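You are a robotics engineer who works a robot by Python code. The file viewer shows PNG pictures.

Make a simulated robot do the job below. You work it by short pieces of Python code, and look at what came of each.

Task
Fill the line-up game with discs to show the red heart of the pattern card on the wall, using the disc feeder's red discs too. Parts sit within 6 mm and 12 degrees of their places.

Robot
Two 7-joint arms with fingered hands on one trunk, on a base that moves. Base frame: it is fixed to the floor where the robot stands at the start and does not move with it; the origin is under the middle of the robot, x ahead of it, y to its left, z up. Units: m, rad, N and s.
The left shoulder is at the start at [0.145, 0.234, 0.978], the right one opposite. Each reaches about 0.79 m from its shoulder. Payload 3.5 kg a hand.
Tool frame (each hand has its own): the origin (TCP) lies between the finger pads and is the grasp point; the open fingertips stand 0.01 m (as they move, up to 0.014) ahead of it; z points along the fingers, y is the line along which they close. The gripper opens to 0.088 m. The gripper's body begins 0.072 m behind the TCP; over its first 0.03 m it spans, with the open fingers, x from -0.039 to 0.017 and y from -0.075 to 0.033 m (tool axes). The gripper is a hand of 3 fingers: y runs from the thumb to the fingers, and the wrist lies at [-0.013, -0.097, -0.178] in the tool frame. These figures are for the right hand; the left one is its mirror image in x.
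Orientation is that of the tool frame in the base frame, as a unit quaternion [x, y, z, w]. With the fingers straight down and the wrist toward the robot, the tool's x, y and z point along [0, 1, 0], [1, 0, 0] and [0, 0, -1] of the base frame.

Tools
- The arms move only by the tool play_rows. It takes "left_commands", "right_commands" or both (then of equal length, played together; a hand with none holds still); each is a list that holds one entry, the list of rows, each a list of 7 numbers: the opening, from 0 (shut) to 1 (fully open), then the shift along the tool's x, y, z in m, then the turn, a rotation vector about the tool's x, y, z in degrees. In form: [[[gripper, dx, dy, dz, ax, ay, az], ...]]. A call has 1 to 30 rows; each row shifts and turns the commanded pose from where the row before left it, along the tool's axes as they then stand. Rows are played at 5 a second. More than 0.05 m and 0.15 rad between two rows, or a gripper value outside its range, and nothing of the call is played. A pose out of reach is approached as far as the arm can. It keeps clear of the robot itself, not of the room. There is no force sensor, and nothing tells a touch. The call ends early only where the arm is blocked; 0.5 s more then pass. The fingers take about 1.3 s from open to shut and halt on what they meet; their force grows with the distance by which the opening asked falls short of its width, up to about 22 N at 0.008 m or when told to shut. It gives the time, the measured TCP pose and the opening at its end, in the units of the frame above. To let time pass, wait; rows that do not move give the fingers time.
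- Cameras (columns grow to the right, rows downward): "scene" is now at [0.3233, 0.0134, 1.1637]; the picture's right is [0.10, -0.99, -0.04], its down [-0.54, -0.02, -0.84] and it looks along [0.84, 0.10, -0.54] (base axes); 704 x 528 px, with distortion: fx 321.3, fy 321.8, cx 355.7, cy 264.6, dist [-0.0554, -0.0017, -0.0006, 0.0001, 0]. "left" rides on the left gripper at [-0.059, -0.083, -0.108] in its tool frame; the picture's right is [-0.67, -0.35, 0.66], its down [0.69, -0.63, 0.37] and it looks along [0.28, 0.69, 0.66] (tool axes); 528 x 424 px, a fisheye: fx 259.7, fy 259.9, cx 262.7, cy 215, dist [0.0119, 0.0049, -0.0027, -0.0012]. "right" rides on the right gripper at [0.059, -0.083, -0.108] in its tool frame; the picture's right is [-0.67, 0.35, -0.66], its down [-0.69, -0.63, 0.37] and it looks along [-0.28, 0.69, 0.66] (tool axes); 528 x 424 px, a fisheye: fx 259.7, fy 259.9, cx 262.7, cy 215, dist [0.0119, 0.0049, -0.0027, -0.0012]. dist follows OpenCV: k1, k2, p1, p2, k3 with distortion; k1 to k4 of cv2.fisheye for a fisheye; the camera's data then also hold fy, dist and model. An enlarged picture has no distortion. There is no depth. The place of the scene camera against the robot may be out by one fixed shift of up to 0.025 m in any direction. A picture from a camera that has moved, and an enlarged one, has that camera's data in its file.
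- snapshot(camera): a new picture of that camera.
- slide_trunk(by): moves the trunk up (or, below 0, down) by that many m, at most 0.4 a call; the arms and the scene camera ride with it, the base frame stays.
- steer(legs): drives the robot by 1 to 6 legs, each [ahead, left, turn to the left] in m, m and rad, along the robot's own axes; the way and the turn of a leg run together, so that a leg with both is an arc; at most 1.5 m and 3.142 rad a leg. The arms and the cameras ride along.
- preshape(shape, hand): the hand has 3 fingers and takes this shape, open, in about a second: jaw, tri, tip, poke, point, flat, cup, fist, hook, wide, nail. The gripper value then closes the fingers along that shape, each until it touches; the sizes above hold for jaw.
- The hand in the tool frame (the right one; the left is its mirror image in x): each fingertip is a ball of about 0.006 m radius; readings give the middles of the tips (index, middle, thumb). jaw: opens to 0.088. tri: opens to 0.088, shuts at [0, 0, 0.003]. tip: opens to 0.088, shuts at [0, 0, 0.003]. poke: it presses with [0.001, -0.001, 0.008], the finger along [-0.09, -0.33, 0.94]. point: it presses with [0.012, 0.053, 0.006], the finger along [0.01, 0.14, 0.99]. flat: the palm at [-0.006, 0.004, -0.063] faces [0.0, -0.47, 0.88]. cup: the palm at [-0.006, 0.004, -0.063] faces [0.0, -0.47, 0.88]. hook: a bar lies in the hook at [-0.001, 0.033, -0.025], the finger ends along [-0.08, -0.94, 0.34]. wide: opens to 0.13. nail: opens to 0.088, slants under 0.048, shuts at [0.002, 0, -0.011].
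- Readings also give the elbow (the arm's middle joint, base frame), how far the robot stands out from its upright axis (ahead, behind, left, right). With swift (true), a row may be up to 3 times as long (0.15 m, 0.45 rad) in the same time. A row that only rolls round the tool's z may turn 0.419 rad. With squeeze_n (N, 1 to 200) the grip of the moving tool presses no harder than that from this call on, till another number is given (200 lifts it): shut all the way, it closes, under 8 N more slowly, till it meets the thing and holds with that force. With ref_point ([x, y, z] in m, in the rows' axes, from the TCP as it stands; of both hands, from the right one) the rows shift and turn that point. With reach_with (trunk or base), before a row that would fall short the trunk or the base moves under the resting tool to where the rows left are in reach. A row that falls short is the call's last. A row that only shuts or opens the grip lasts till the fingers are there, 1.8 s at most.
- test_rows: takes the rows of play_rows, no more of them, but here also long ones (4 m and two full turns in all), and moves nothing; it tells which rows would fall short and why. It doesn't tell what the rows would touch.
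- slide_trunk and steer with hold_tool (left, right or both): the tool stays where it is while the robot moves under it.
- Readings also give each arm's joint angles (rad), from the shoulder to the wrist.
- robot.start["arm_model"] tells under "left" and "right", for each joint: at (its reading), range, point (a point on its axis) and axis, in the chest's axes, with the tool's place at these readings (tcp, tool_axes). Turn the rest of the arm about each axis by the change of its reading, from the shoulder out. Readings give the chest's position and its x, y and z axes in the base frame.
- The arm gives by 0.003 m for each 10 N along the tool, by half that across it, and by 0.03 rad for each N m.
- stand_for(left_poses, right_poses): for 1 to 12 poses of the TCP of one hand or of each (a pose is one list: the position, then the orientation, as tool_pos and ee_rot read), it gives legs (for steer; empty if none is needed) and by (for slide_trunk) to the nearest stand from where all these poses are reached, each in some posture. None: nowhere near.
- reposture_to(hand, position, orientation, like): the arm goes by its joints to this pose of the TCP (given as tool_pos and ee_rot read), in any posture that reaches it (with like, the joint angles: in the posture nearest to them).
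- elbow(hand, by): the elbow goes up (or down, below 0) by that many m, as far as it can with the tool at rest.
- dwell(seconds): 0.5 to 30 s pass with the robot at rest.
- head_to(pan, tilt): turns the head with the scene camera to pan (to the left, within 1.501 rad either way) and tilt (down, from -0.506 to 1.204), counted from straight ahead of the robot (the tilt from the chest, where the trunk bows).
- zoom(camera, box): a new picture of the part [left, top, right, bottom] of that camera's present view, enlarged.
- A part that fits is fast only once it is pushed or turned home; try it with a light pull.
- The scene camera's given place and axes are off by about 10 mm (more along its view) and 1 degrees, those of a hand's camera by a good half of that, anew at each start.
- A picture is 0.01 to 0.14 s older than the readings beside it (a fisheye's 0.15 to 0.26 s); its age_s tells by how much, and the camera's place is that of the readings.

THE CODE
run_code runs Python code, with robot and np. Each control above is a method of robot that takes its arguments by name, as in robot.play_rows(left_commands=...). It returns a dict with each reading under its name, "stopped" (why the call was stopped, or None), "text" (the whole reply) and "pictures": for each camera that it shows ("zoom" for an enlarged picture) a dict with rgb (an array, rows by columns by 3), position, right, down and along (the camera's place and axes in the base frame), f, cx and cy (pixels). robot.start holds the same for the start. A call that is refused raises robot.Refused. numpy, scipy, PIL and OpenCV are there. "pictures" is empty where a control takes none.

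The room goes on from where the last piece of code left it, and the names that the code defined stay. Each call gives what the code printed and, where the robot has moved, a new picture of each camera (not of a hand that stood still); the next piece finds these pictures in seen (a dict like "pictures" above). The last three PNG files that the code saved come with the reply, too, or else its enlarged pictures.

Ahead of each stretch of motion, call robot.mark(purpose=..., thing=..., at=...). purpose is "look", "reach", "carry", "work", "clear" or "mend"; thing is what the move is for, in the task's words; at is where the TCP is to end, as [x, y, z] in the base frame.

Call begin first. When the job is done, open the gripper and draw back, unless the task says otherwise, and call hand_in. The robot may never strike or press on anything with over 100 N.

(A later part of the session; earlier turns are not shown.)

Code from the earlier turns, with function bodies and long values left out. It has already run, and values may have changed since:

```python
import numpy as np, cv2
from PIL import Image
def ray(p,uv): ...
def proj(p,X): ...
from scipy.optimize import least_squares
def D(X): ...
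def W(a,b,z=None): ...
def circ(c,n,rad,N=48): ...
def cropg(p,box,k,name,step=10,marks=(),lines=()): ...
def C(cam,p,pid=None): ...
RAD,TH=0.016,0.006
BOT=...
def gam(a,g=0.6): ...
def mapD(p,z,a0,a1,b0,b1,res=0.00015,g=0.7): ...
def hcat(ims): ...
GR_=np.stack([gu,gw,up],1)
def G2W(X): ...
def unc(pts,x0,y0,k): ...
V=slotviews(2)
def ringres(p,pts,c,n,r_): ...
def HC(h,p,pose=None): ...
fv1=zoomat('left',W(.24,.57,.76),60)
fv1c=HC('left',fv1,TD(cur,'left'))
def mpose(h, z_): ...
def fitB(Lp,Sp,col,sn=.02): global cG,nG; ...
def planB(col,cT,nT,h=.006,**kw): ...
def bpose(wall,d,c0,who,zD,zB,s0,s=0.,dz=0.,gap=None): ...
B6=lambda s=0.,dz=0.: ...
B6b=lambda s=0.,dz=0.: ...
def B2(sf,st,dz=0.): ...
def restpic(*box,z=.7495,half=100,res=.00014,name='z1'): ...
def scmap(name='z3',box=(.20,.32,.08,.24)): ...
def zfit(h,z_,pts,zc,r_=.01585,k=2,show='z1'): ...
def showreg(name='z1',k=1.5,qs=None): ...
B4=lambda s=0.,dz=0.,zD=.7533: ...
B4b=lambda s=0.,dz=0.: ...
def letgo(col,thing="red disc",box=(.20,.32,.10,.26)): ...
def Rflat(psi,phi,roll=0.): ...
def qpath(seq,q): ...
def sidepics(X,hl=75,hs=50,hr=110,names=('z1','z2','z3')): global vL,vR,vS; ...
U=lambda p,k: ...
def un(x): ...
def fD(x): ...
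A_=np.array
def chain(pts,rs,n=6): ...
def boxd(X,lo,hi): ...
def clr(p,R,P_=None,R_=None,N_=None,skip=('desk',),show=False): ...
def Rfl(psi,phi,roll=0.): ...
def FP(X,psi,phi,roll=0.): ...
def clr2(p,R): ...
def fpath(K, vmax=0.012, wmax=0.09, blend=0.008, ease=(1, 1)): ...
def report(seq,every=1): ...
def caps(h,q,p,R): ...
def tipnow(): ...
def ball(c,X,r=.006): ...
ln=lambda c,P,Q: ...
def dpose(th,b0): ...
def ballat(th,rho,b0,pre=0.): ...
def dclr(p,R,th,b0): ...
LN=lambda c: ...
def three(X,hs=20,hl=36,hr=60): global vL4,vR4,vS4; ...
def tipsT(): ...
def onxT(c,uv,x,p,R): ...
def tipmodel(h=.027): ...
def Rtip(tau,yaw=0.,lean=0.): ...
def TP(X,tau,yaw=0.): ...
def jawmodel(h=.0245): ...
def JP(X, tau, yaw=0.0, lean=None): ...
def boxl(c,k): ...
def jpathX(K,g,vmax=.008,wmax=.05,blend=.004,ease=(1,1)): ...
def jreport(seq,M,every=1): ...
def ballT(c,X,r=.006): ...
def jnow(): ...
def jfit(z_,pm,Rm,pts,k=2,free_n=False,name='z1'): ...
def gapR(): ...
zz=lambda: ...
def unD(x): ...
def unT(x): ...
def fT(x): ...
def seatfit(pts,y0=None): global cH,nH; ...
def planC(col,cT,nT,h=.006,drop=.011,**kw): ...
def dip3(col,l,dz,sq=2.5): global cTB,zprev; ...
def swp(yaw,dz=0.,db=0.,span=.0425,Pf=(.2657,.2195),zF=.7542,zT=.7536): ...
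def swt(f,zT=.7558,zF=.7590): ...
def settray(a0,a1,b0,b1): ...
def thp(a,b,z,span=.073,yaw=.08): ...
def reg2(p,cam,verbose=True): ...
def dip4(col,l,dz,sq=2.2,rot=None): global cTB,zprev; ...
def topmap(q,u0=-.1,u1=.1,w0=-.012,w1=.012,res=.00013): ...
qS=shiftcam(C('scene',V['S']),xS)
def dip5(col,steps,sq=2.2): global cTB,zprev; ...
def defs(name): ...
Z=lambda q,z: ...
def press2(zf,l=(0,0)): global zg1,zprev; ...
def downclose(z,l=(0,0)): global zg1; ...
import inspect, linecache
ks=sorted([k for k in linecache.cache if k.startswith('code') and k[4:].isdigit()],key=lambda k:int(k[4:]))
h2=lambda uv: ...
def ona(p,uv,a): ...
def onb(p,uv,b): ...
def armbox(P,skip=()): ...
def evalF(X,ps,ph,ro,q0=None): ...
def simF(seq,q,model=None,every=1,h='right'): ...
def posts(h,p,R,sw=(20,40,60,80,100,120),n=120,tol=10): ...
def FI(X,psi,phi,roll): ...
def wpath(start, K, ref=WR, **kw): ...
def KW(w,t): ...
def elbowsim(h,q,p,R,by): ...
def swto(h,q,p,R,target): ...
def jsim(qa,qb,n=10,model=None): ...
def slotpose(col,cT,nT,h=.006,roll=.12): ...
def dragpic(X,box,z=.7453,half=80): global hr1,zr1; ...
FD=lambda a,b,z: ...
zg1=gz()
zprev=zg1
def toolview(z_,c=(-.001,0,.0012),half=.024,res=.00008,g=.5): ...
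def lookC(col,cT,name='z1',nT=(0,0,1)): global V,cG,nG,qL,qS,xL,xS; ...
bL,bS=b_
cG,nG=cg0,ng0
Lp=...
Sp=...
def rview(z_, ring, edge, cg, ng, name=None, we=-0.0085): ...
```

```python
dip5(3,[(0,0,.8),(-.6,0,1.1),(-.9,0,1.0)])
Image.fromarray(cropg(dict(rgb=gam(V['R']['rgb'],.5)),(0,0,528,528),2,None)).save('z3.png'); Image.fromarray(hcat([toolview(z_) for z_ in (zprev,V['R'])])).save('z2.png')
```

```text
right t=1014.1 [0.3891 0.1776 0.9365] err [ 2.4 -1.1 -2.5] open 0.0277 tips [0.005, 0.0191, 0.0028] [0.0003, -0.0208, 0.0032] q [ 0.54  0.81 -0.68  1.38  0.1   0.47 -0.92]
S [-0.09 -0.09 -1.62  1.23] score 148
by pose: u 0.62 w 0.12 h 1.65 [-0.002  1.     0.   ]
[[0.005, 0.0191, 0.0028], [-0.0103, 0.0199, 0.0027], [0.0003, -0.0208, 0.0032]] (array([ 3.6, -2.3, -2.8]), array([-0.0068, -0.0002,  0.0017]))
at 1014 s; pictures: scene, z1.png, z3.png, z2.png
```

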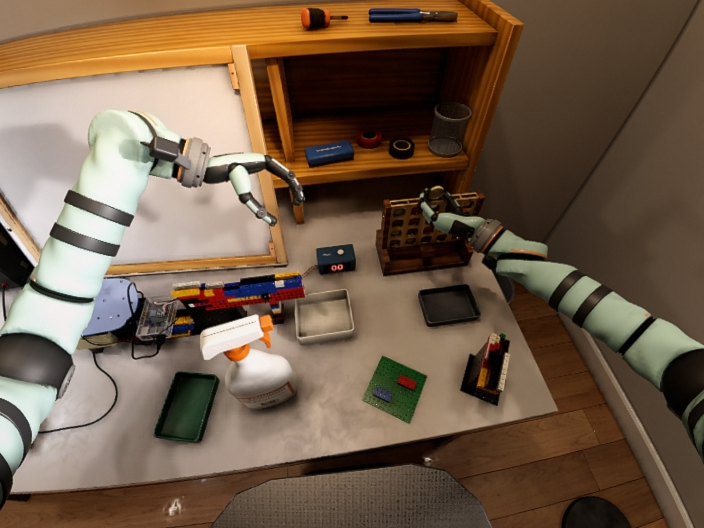

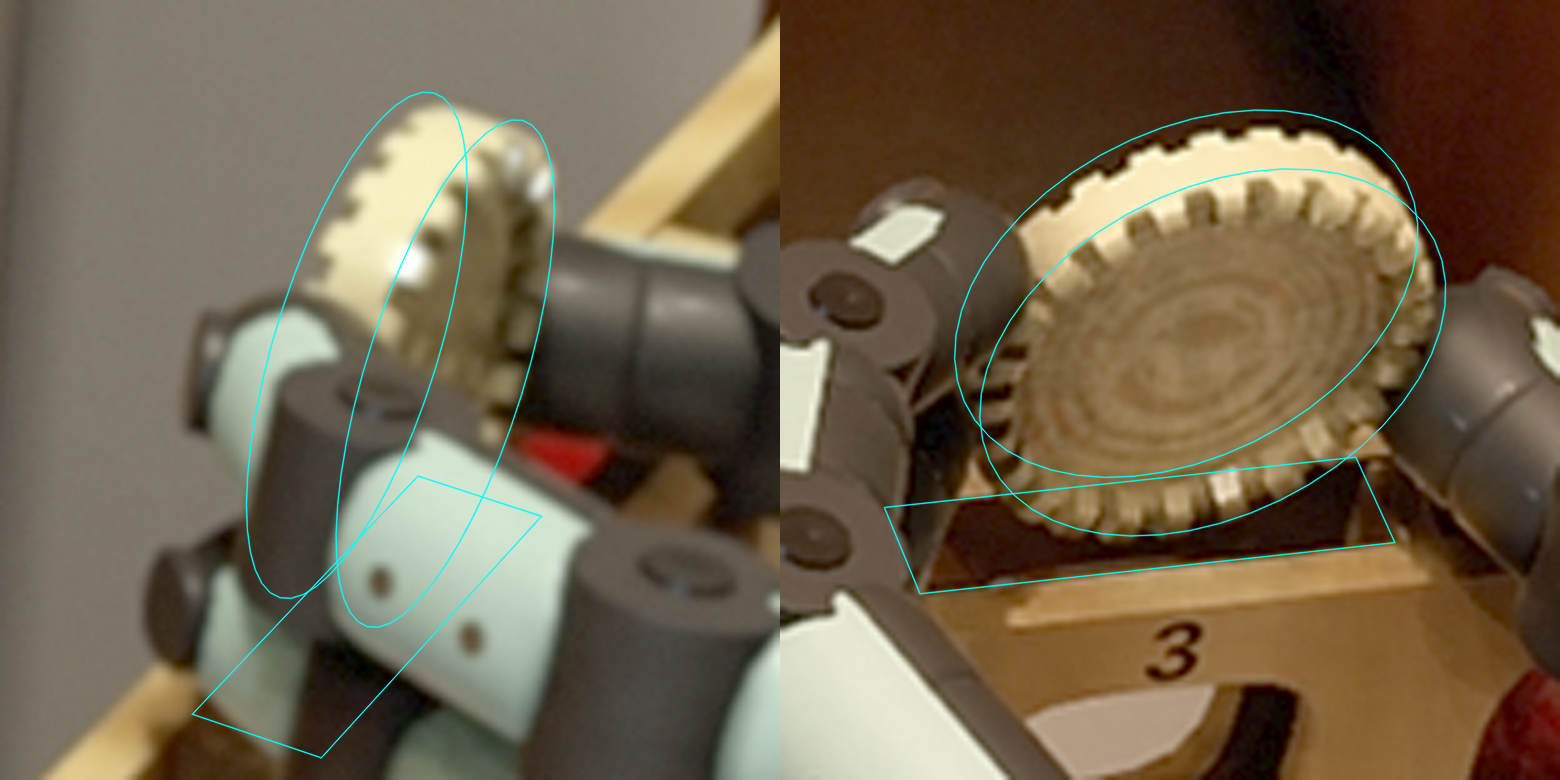

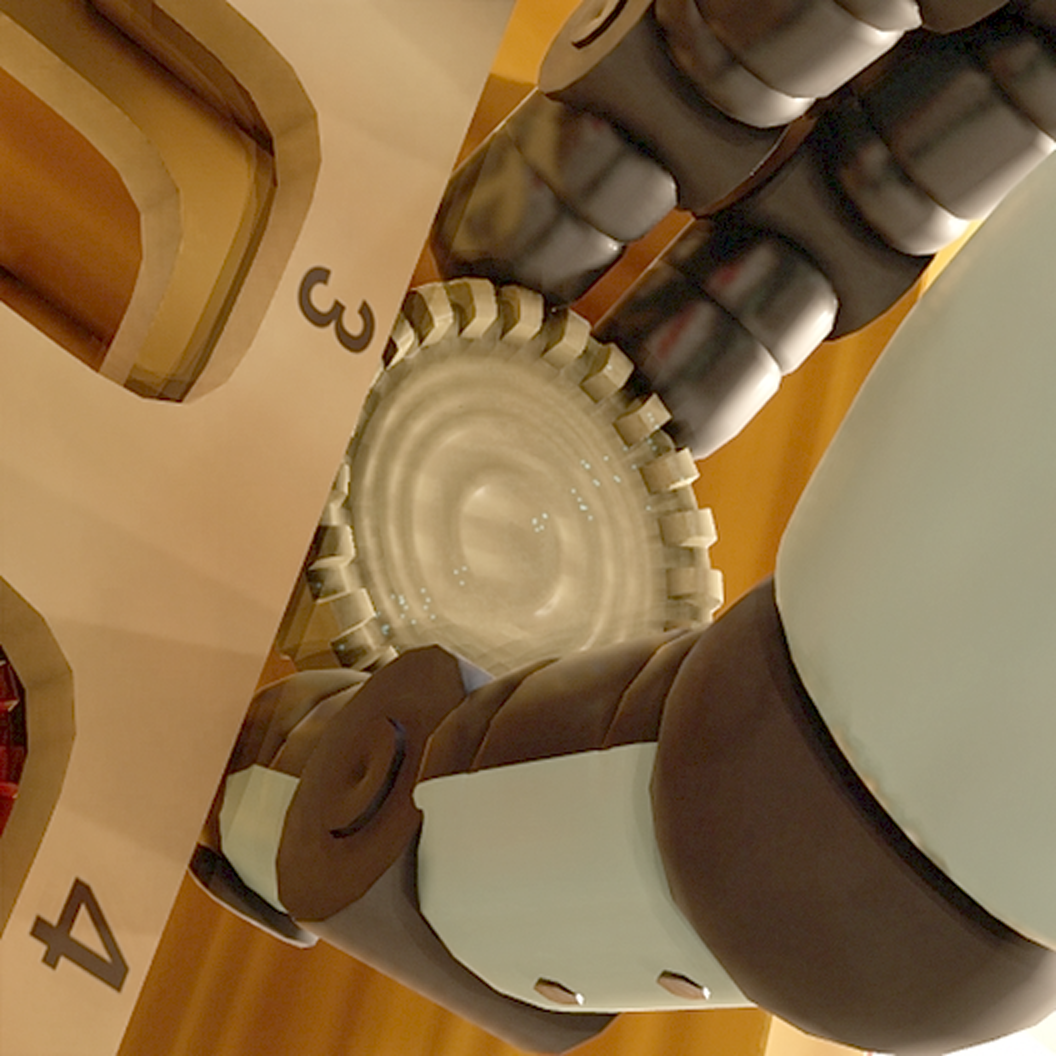

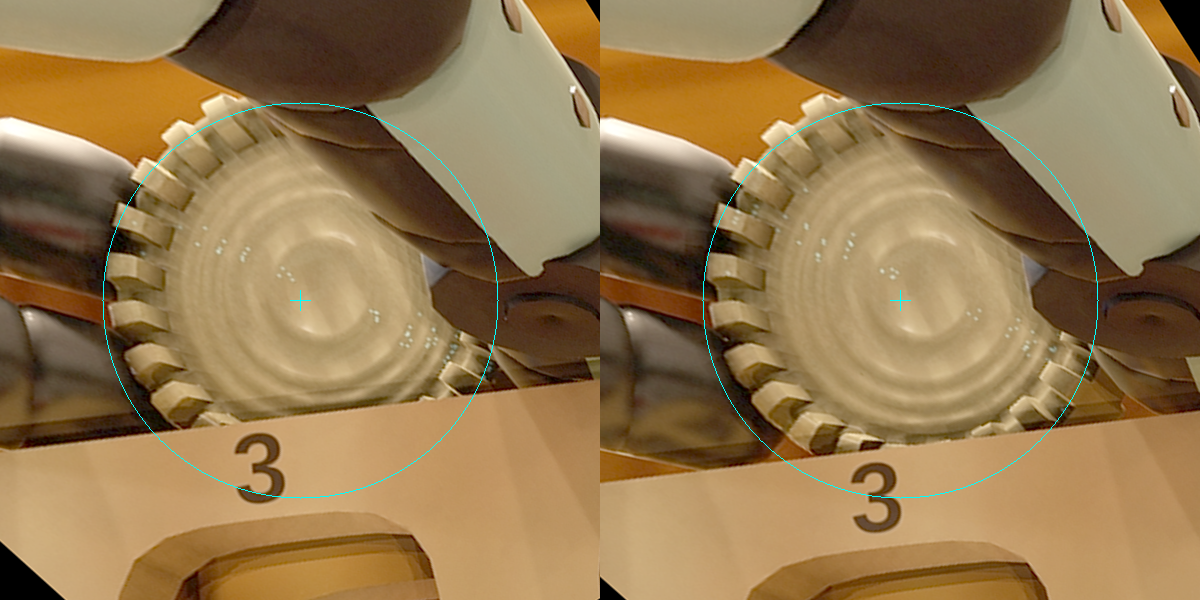

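```python
Lp=[(314,243),(332,206),(355,169),(384,133),(416,110),(443,104),(480,111),(516,124),(543,145),(554,179),(552,216),(543,281),(530,346),(513,411)]
Sp=[(1020,223),(1068,185),(1128,155),(1188,136),(1258,127),(1316,134),(1360,156),(1393,190),(1420,238),(1433,290),(1426,342),(1403,392),(1373,435),(1333,473),(1284,504),(1228,526),(1170,537),(1113,542),(1061,533),(1016,510),(983,475),(968,432)]
fitB(Lp,Sp,3,sn=.1)
rview(V['R'],[(490,280),(542,294),(589,324),(632,365),(670,417),(698,472),(715,532),(722,592),(342,622),(360,662),(323,555)],[(517,0),(117,1055)],cG,nG,'z2')
```

```text
LS: u 0.16 w -0.11 n [-0.019  1.     0.022] foot w 0.23 h 0.94 pad [ 0.57 -0.31] rms 0.57
plane normal [-0.001 -0.501  0.865] d seen 12.01, by two-view fit 11.91 rms 0.44
scene+hand: u 0.12 w -0.19 foot w 0.15 h 1.02
at 1014 s; pictures: z1.png, z2.png
```

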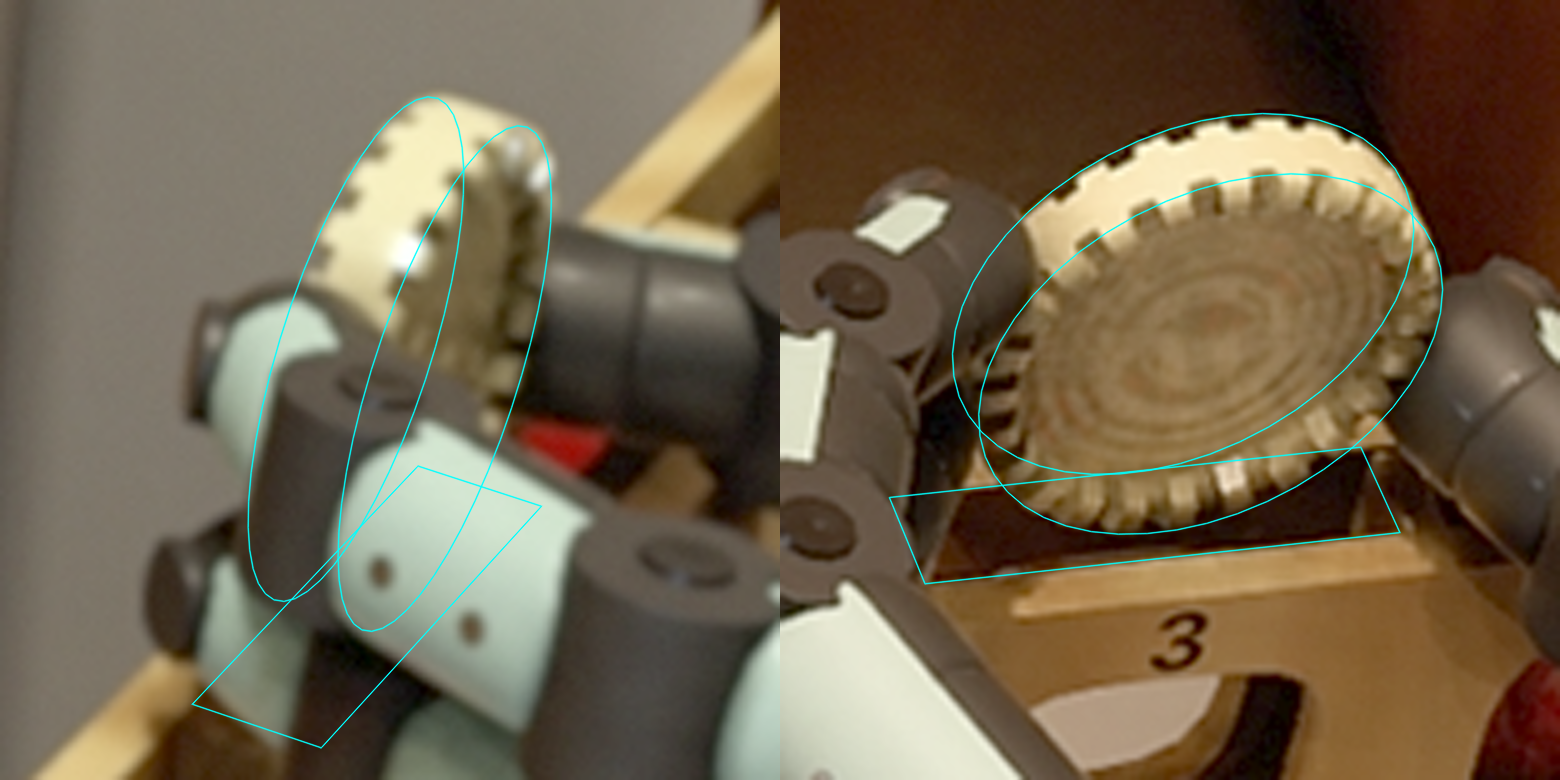

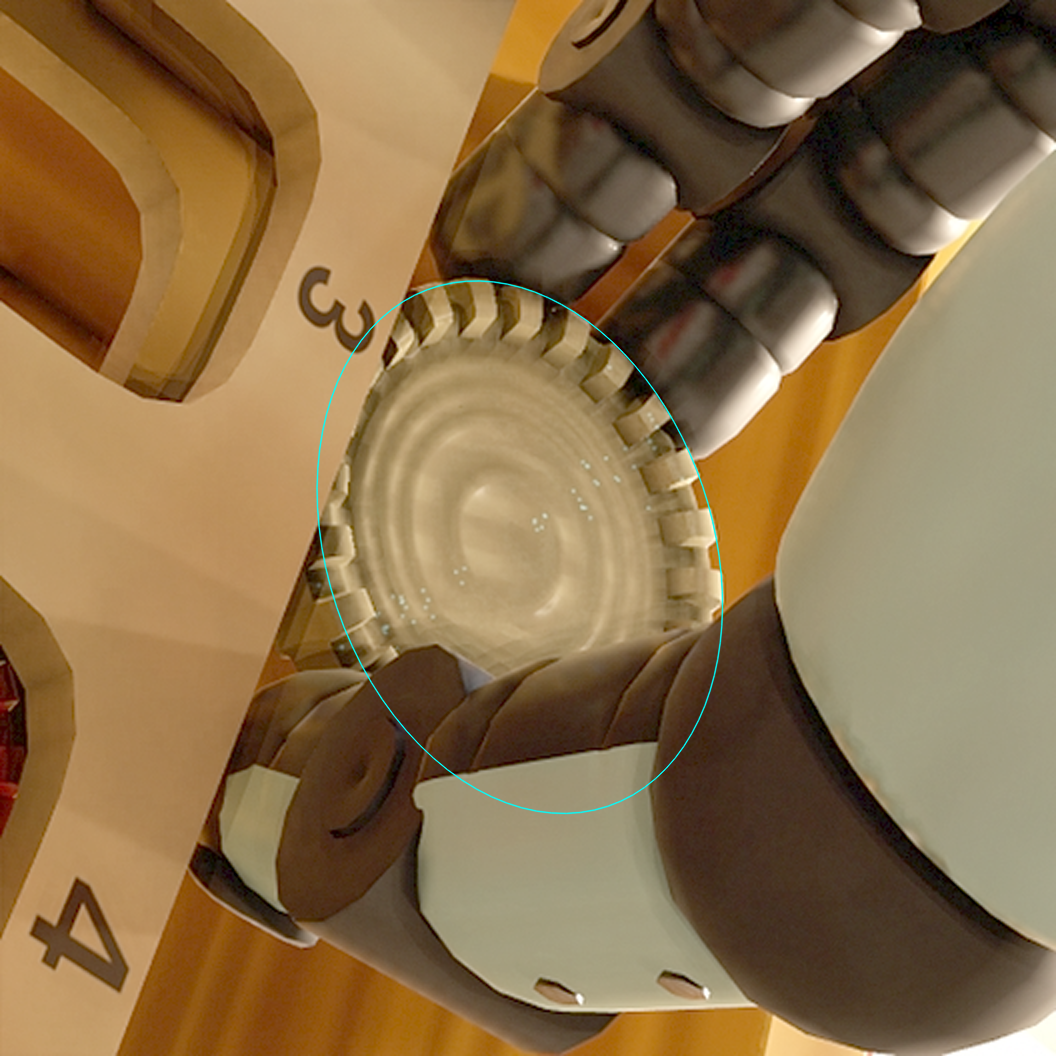

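```python
dip5(3,[(-.6,0,0),(-.7,0,-.5),(-.7,0,-1.3),(-.7,0,-2.1),(-.7,0,-2.7)])
Image.fromarray(cropg(dict(rgb=gam(V['R']['rgb'],.5)),(0,0,528,528),2,None)).save('z3.png'); Image.fromarray(hcat([toolview(z_) for z_ in (zprev,V['R'])])).save('z2.png')
```

```text
right t=1015.5 [0.3892 0.177  0.9343] err [ 3.2 -1.7 -2. ] open 0.0277 tips [0.005, 0.0191, 0.0028] [0.0003, -0.0208, 0.0032] q [ 0.54  0.8  -0.68  1.37  0.1   0.47 -0.93]
S [-0.17  0.13 -2.28  1.08] score 144
by pose: u -0.13 w -0.65 h -1.00 [-0.002  1.     0.001]
[[0.005, 0.0191, 0.0028], [-0.0103, 0.0199, 0.0027], [0.0003, -0.0208, 0.0032]] (array([ 3.1, -1.1, -1.8]), array([-0.0069, -0.0022,  0.0017]))
at 1016 s; pictures: scene, z1.png, z3.png, z2.png
```

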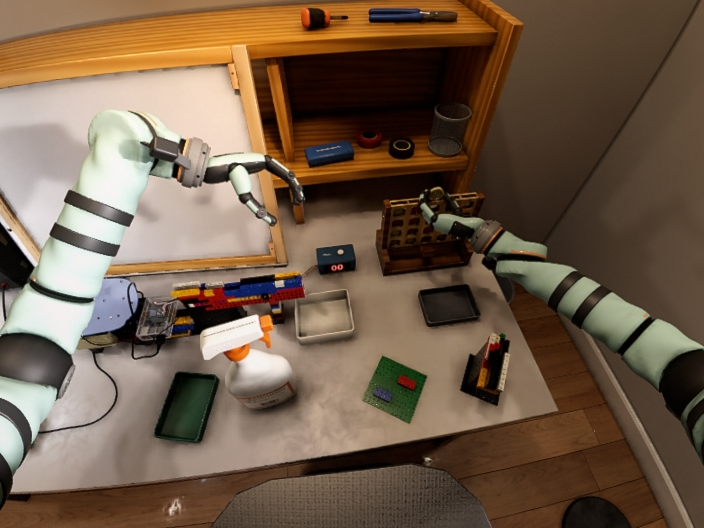

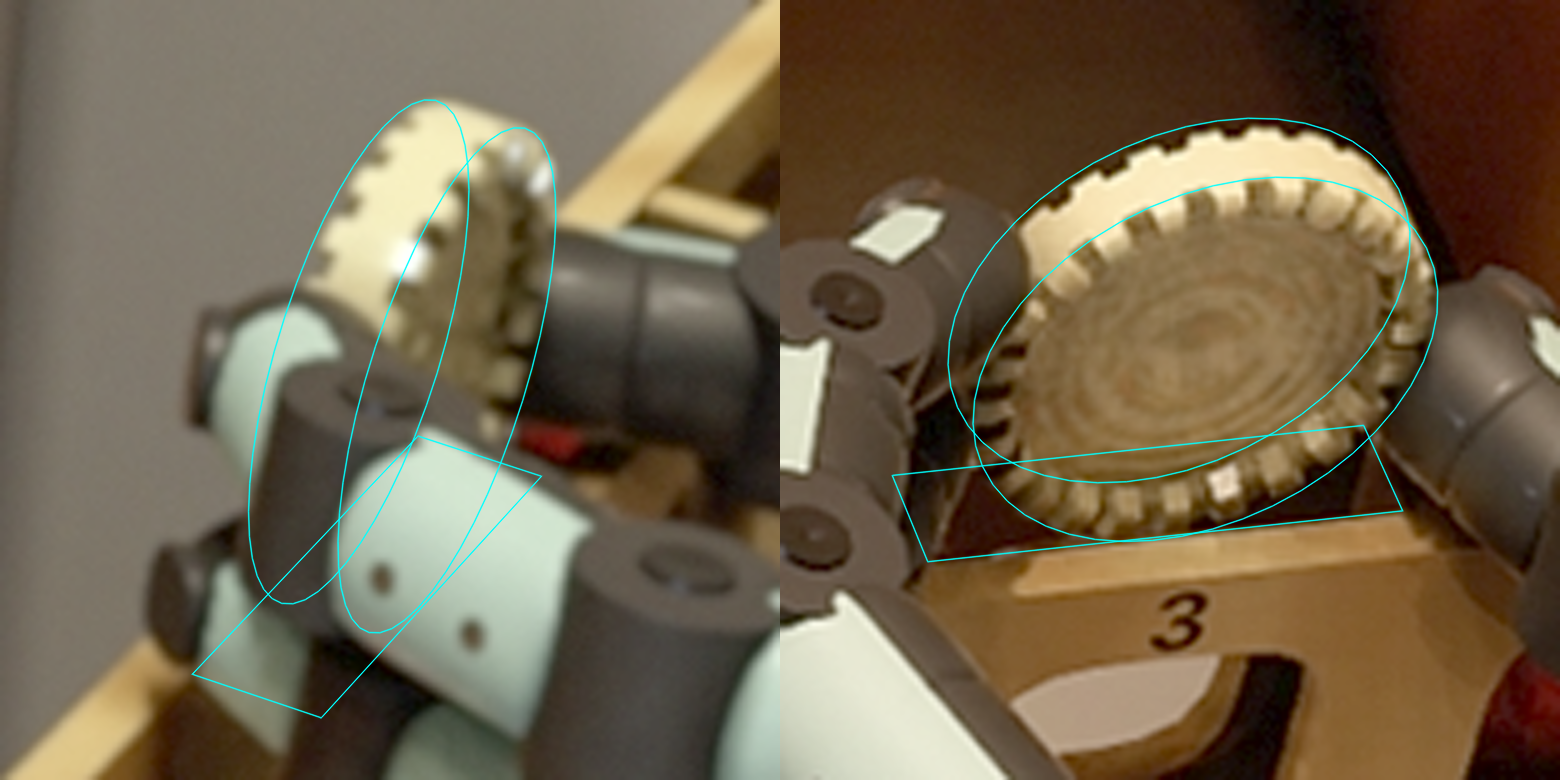

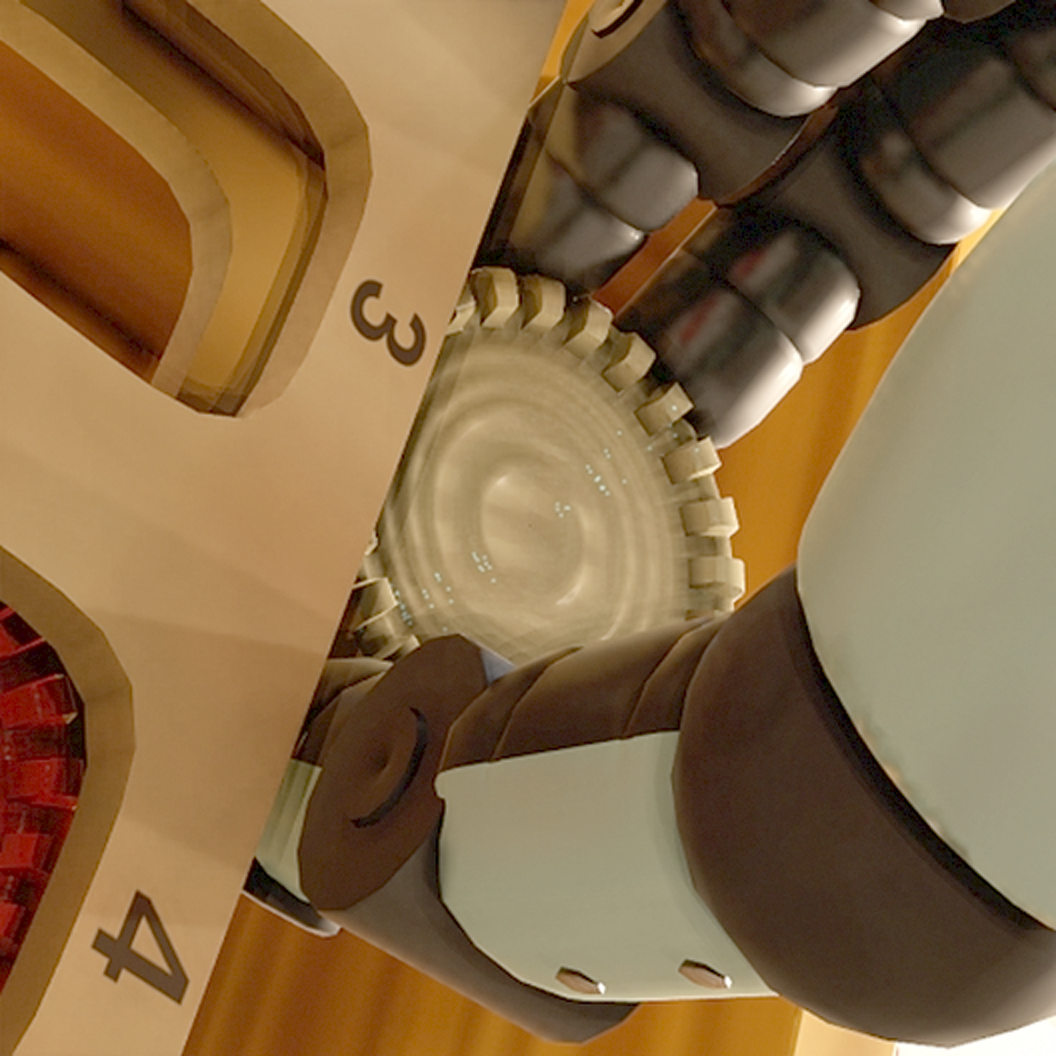

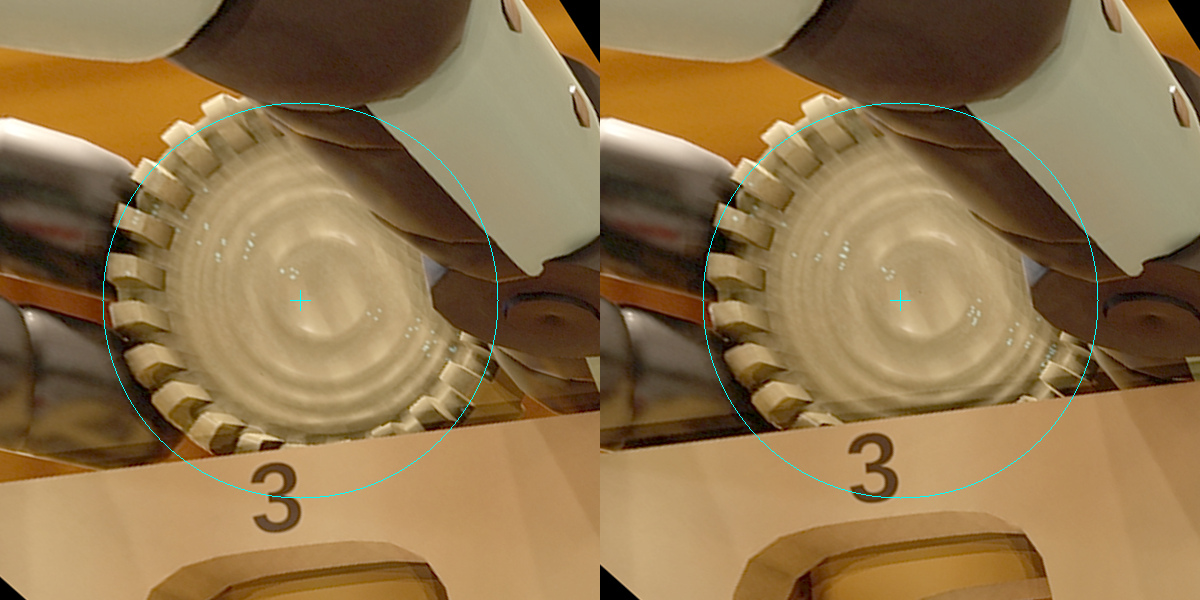

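```python
dip5(3,[(0,0,-.7),(0,0,-1.5),(0,0,-2.1)])
Image.fromarray(hcat([toolview(z_) for z_ in (zprev,V['R'])])).save('z2.png')
```

```text
right t=1016.6 [0.3875 0.1767 0.9327] err [ 1.5 -2.1 -1.5] open 0.0274 tips [0.005, 0.0191, 0.0028] [-0.0013, -0.021, 0.0028] q [ 0.54  0.8  -0.68  1.36  0.1   0.48 -0.93]
S [-0.75  0.02 -2.05  0.82] score 140
by pose: u 0.65 w -2.43 h -3.97 [-0.002  1.     0.001]
[[0.005, 0.0191, 0.0028], [-0.0103, 0.0199, 0.0027], [-0.0013, -0.021, 0.0028]] (array([ 1.3, -2.3, -4. ]), array([-0.0083, -0.001 ,  0.0022]))
at 1017 s; pictures: scene, z1.png, z3.png, z2.png
```

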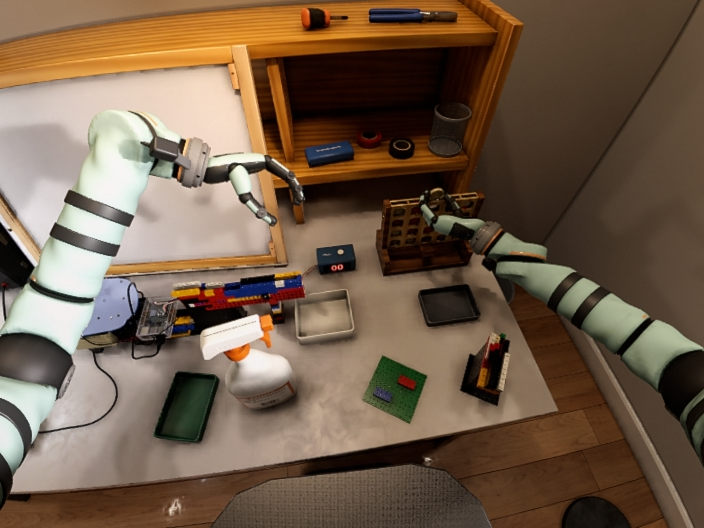

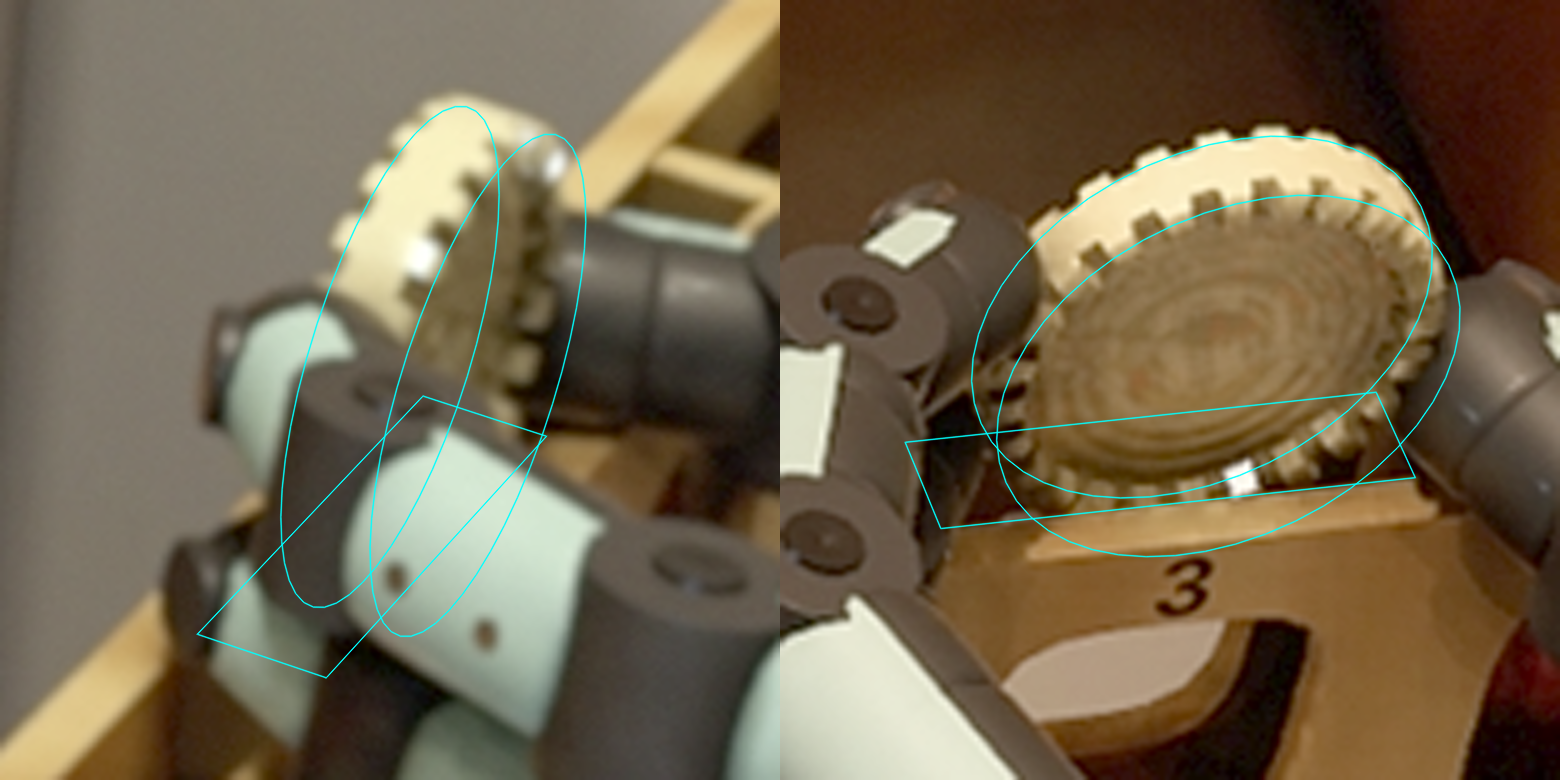

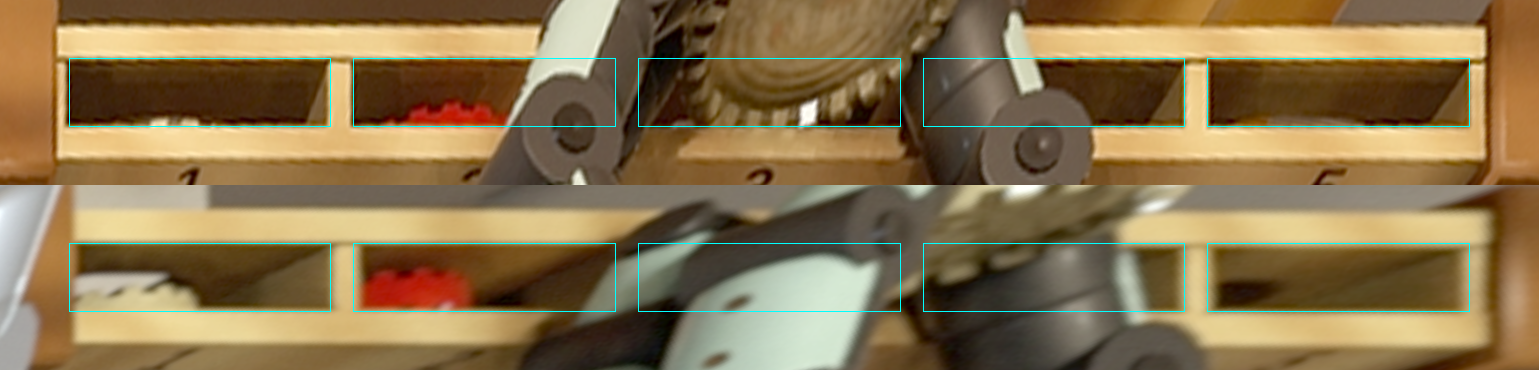

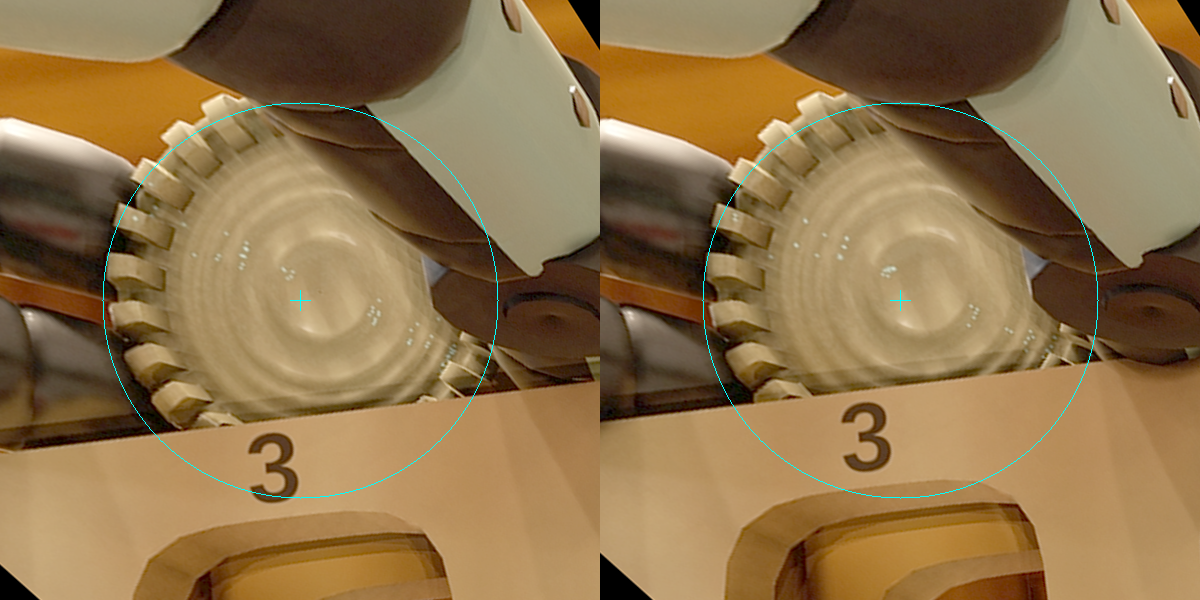

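```python
letgo(3,thing="cream disc",box=(.26,.46,.06,.30))
```

```text
right t=1018.3 [0.3871 0.177  0.9352] err [ 2.1 -1.8 -2. ] open 0.0421 tips [0.0057, 0.0274, 0.0029] [0.0016, -0.0292, 0.0026] q [ 0.53  0.81 -0.67  1.38  0.1   0.47 -0.92]
at 1020 s; pictures: scene, right, z1.png
```

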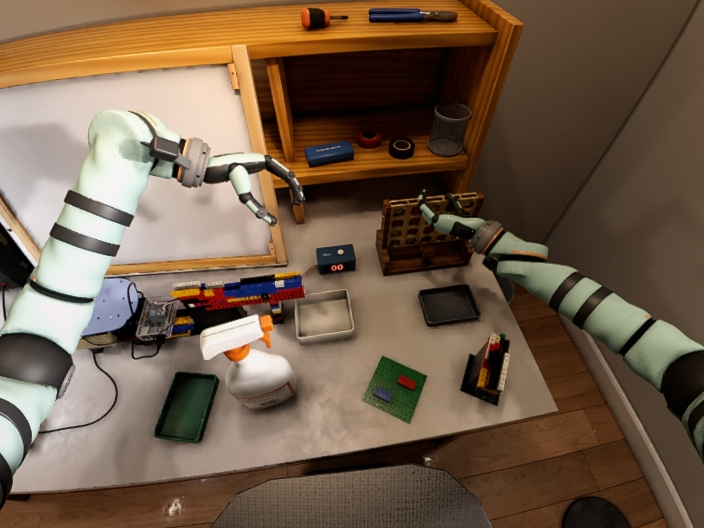

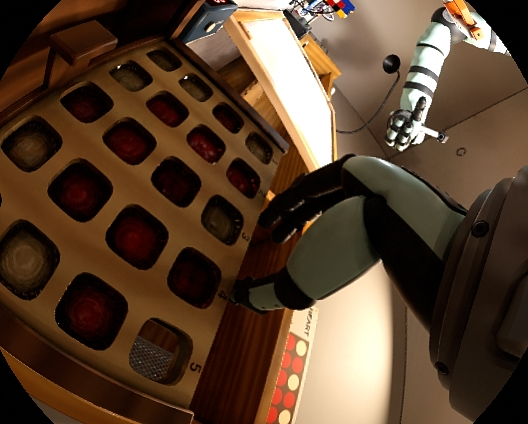

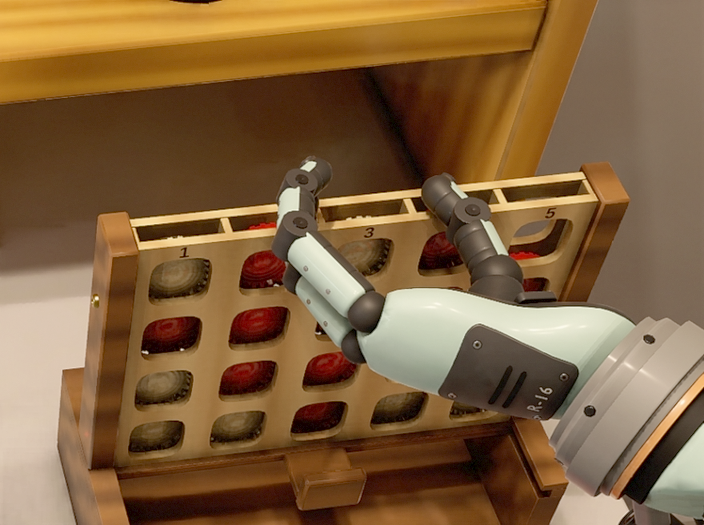

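```python
Image.fromarray(cv2.resize(gam(fv1['rgb'],.55),None,fx=2,fy=2,interpolation=cv2.INTER_CUBIC)).save('z1.png')
sB=robot.zoom(camera='scene',box=[140,255,380,435])['pictures']['zoom']; sBc=C('scene',sB); Image.fromarray(cv2.resize(gam(sB['rgb'],.7),None,fx=2,fy=2,interpolation=cv2.INTER_CUBIC)).save('z2.png')
Image.fromarray(mapD(fv1c,.7453,.15,.33,.48,.68,res=.0002,g=.55)).save('z3.png'); print(D(fv1c['position']),BOT)
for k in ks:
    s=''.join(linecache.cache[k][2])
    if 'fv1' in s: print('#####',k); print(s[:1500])
```

```text
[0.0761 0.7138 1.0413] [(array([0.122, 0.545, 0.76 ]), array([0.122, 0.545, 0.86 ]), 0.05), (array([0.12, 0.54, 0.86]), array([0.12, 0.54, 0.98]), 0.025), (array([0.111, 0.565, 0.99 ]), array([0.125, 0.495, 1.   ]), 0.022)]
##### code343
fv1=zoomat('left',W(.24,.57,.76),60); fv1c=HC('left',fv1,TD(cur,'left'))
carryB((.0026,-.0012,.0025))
at 1020 s; pictures: z1.png, z2.png, z3.png
```

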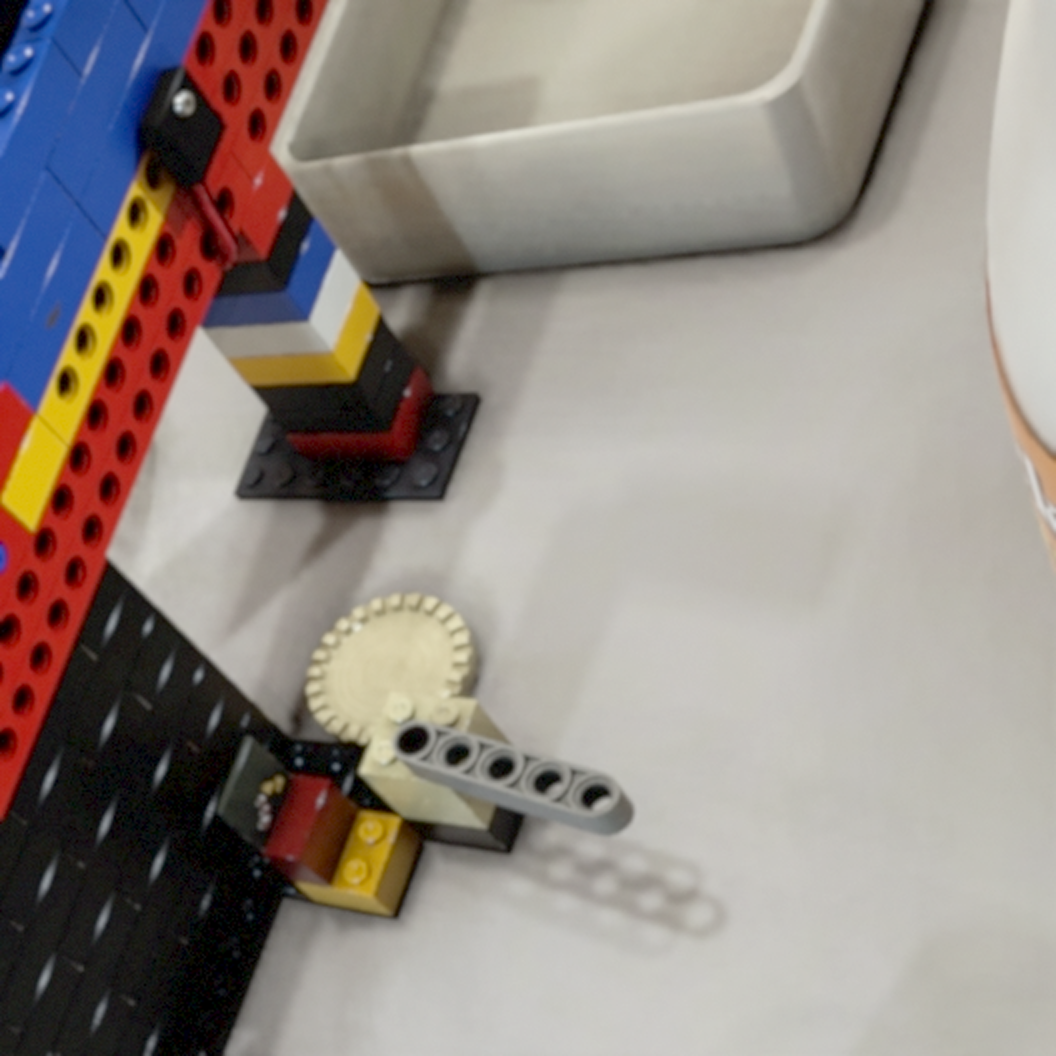

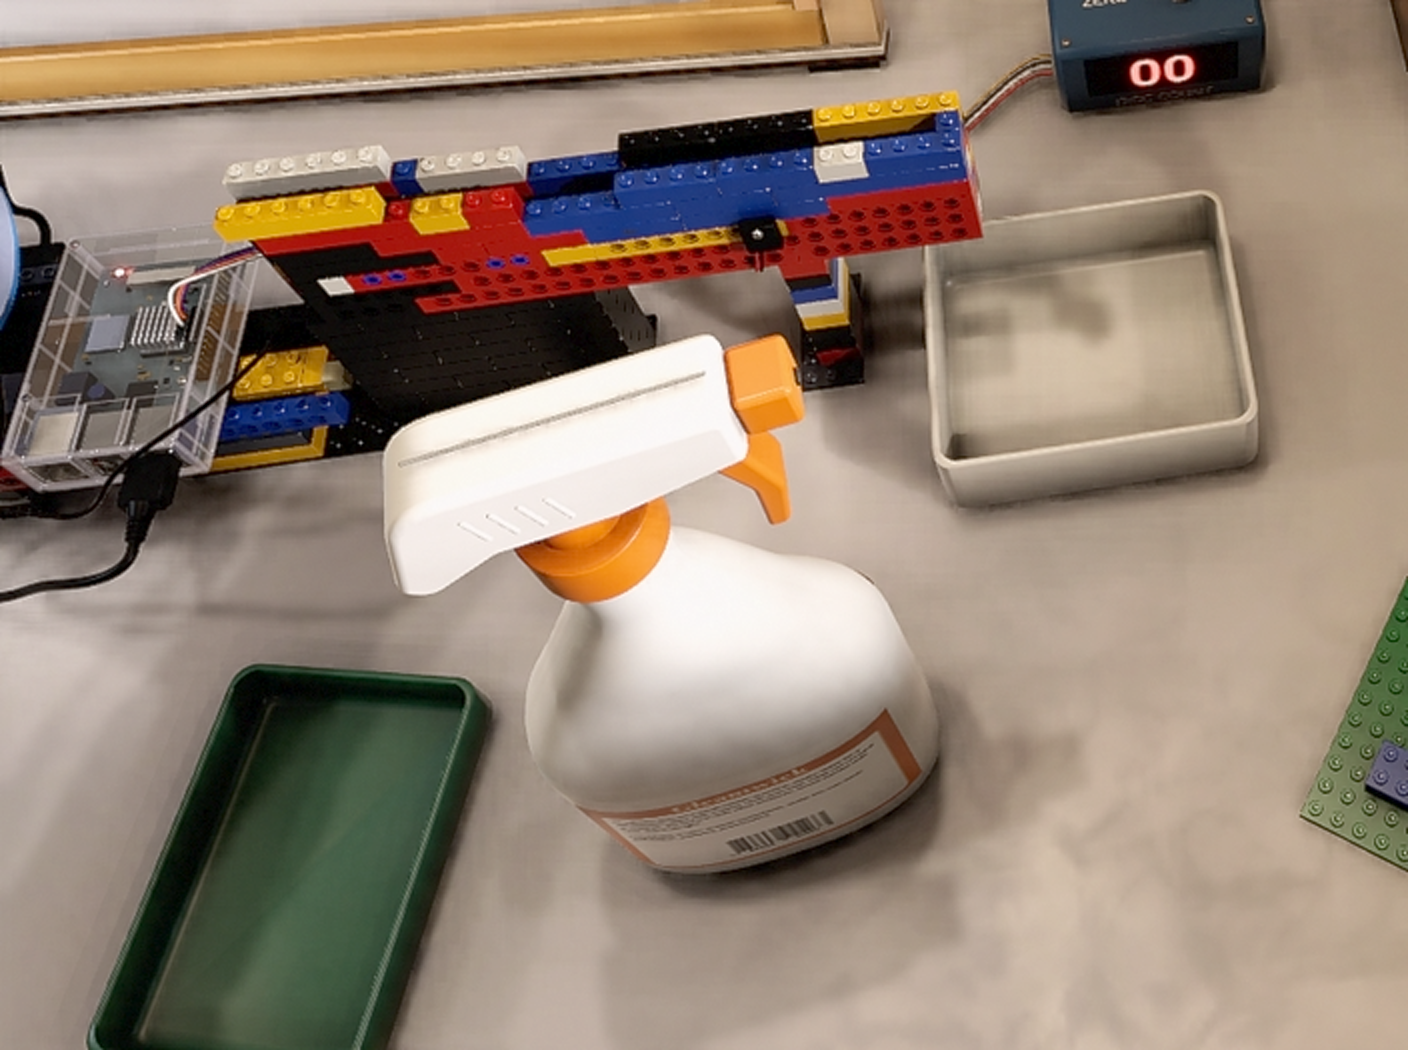

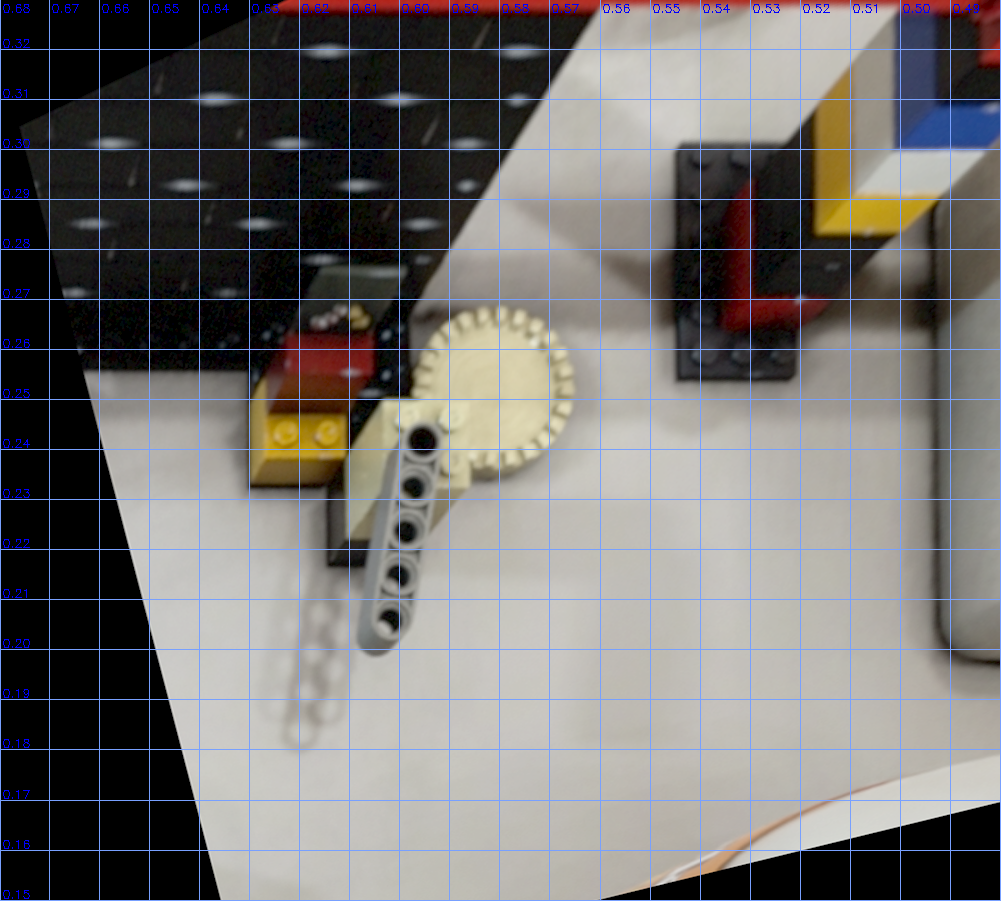

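```python
out=[]
for k,v in list(globals().items()):
    if isinstance(v,dict) and 'rgb' in v and 'position' in v and np.linalg.norm(v['position'])>.5:
        try:
            h_,w_=v['rgb'].shape[:2]; ok=[]
            for X in ((.122,.545,.80),(.12,.53,.99),(.25,.58,.745)):
                P_=W(*X); d_=P_-A_(v['position']); uv=proj(v,P_); ok.append(bool(d_@A_(v['along'])>0.02 and 0<uv[0]<w_ and 0<uv[1]<h_))
            if any(ok): out.append((k,np.round(D(A_(v['position'])),2).tolist(),(w_,h_),round(float(v['f'])),ok))
        except Exception as e: pass
for o in out: print(o)
```

```text
('z1', [-0.35, 0.93, 1.33], (528, 528), 960, [True, True, True])
('z2', [-0.42, 1.24, 1.49], (704, 525), 1352, [False, True, False])
('z3', [-0.11, 1.21, 1.25], (528, 528), 535, [True, True, True])
('S1', [-0.29, 1.15, 1.21], (704, 528), 321, [True, True, True])
('rr', [-0.35, 0.93, 1.14], (528, 424), 260, [True, True, True])
('sa', [-0.26, 1.18, 1.16], (704, 528), 321, [True, True, True])
('S1a', [-0.28, 1.14, 1.21], (704, 528), 321, [True, True, True])
('z2a', [-0.28, 1.14, 1.21], (704, 525), 2299, [False, True, False])
('ra', [-0.35, 0.93, 1.13], (528, 424), 260, [True, True, True])
('la', [-0.11, 1.21, 1.05], (528, 424), 260, [False, False, True])
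('S2', [-0.42, 1.24, 1.49], (704, 528), 321, [False, True, False])
('R2', [-0.35, 0.93, 1.33], (528, 424), 260, [True, True, True])
('L2', [-0.11, 1.21, 1.25], (528, 424), 260, [True, False, True])
('S2a', [-0.41, 1.24, 1.5], (704, 528), 321, [False, True, False])
('S3', [-0.08, 0.42, 1.37], (704, 528), 321, [True, True, True])
('L3', [0.23, 0.55, 1.25], (528, 424), 260, [True, False, True])
('zm', [-0.08, 0.42, 1.37], (704, 525), 1005, [False, True, True])
('S3a', [-0.07, 0.41, 1.37], (704, 528), 321, [True, True, True])
('L4', [0.04, 0.77, 0.9], (528, 424), 260, [False, False, True])
('S4', [-0.08, 0.42, 1.36], (704, 528), 321, [True, True, True])
('zB', [0.04, 0.77, 0.9], (528, 528), 216, [False, False, True])
('Lf', [0.08, 0.78, 0.88], (528, 424), 260, [False, False, True])
('Cc', [-0.08, 0.42, 1.37], (704, 525), 675, [True, False, False])
('ps0', [-0.07, 0.41, 1.37], (704, 528), 321, [True, True, True])
('hd2', [0.08, 0.35, 1.11], (528, 528), 248, [False, False, True])
('sB', [-0.08, 0.42, 1.37], (704, 525), 895, [True, True, True])
('rA', [0.08, 0.35, 1.11], (528, 528), 412, [False, True, True])
('rB', [0.08, 0.35, 1.11], (528, 528), 280, [False, False, True])
('ql', [0.07, 0.95, 0.81], (528, 528), 692, [False, False, True])
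('fv1', [0.08, 0.71, 1.04], (528, 528), 886, [False, False, True])
('fv1c', [0.08, 0.71, 1.04], (528, 528), 886, [False, False, True])
('r0', [0.28, 0.07, 0.87], (528, 424), 260, [False, True, False])
('s0_', [-0.07, 0.41, 1.37], (704, 528), 321, [True, True, True])
('sBc', [-0.07, 0.41, 1.37], (704, 525), 895, [True, True, True])
at 1020 s; pictures: none, as the robot has not moved
```

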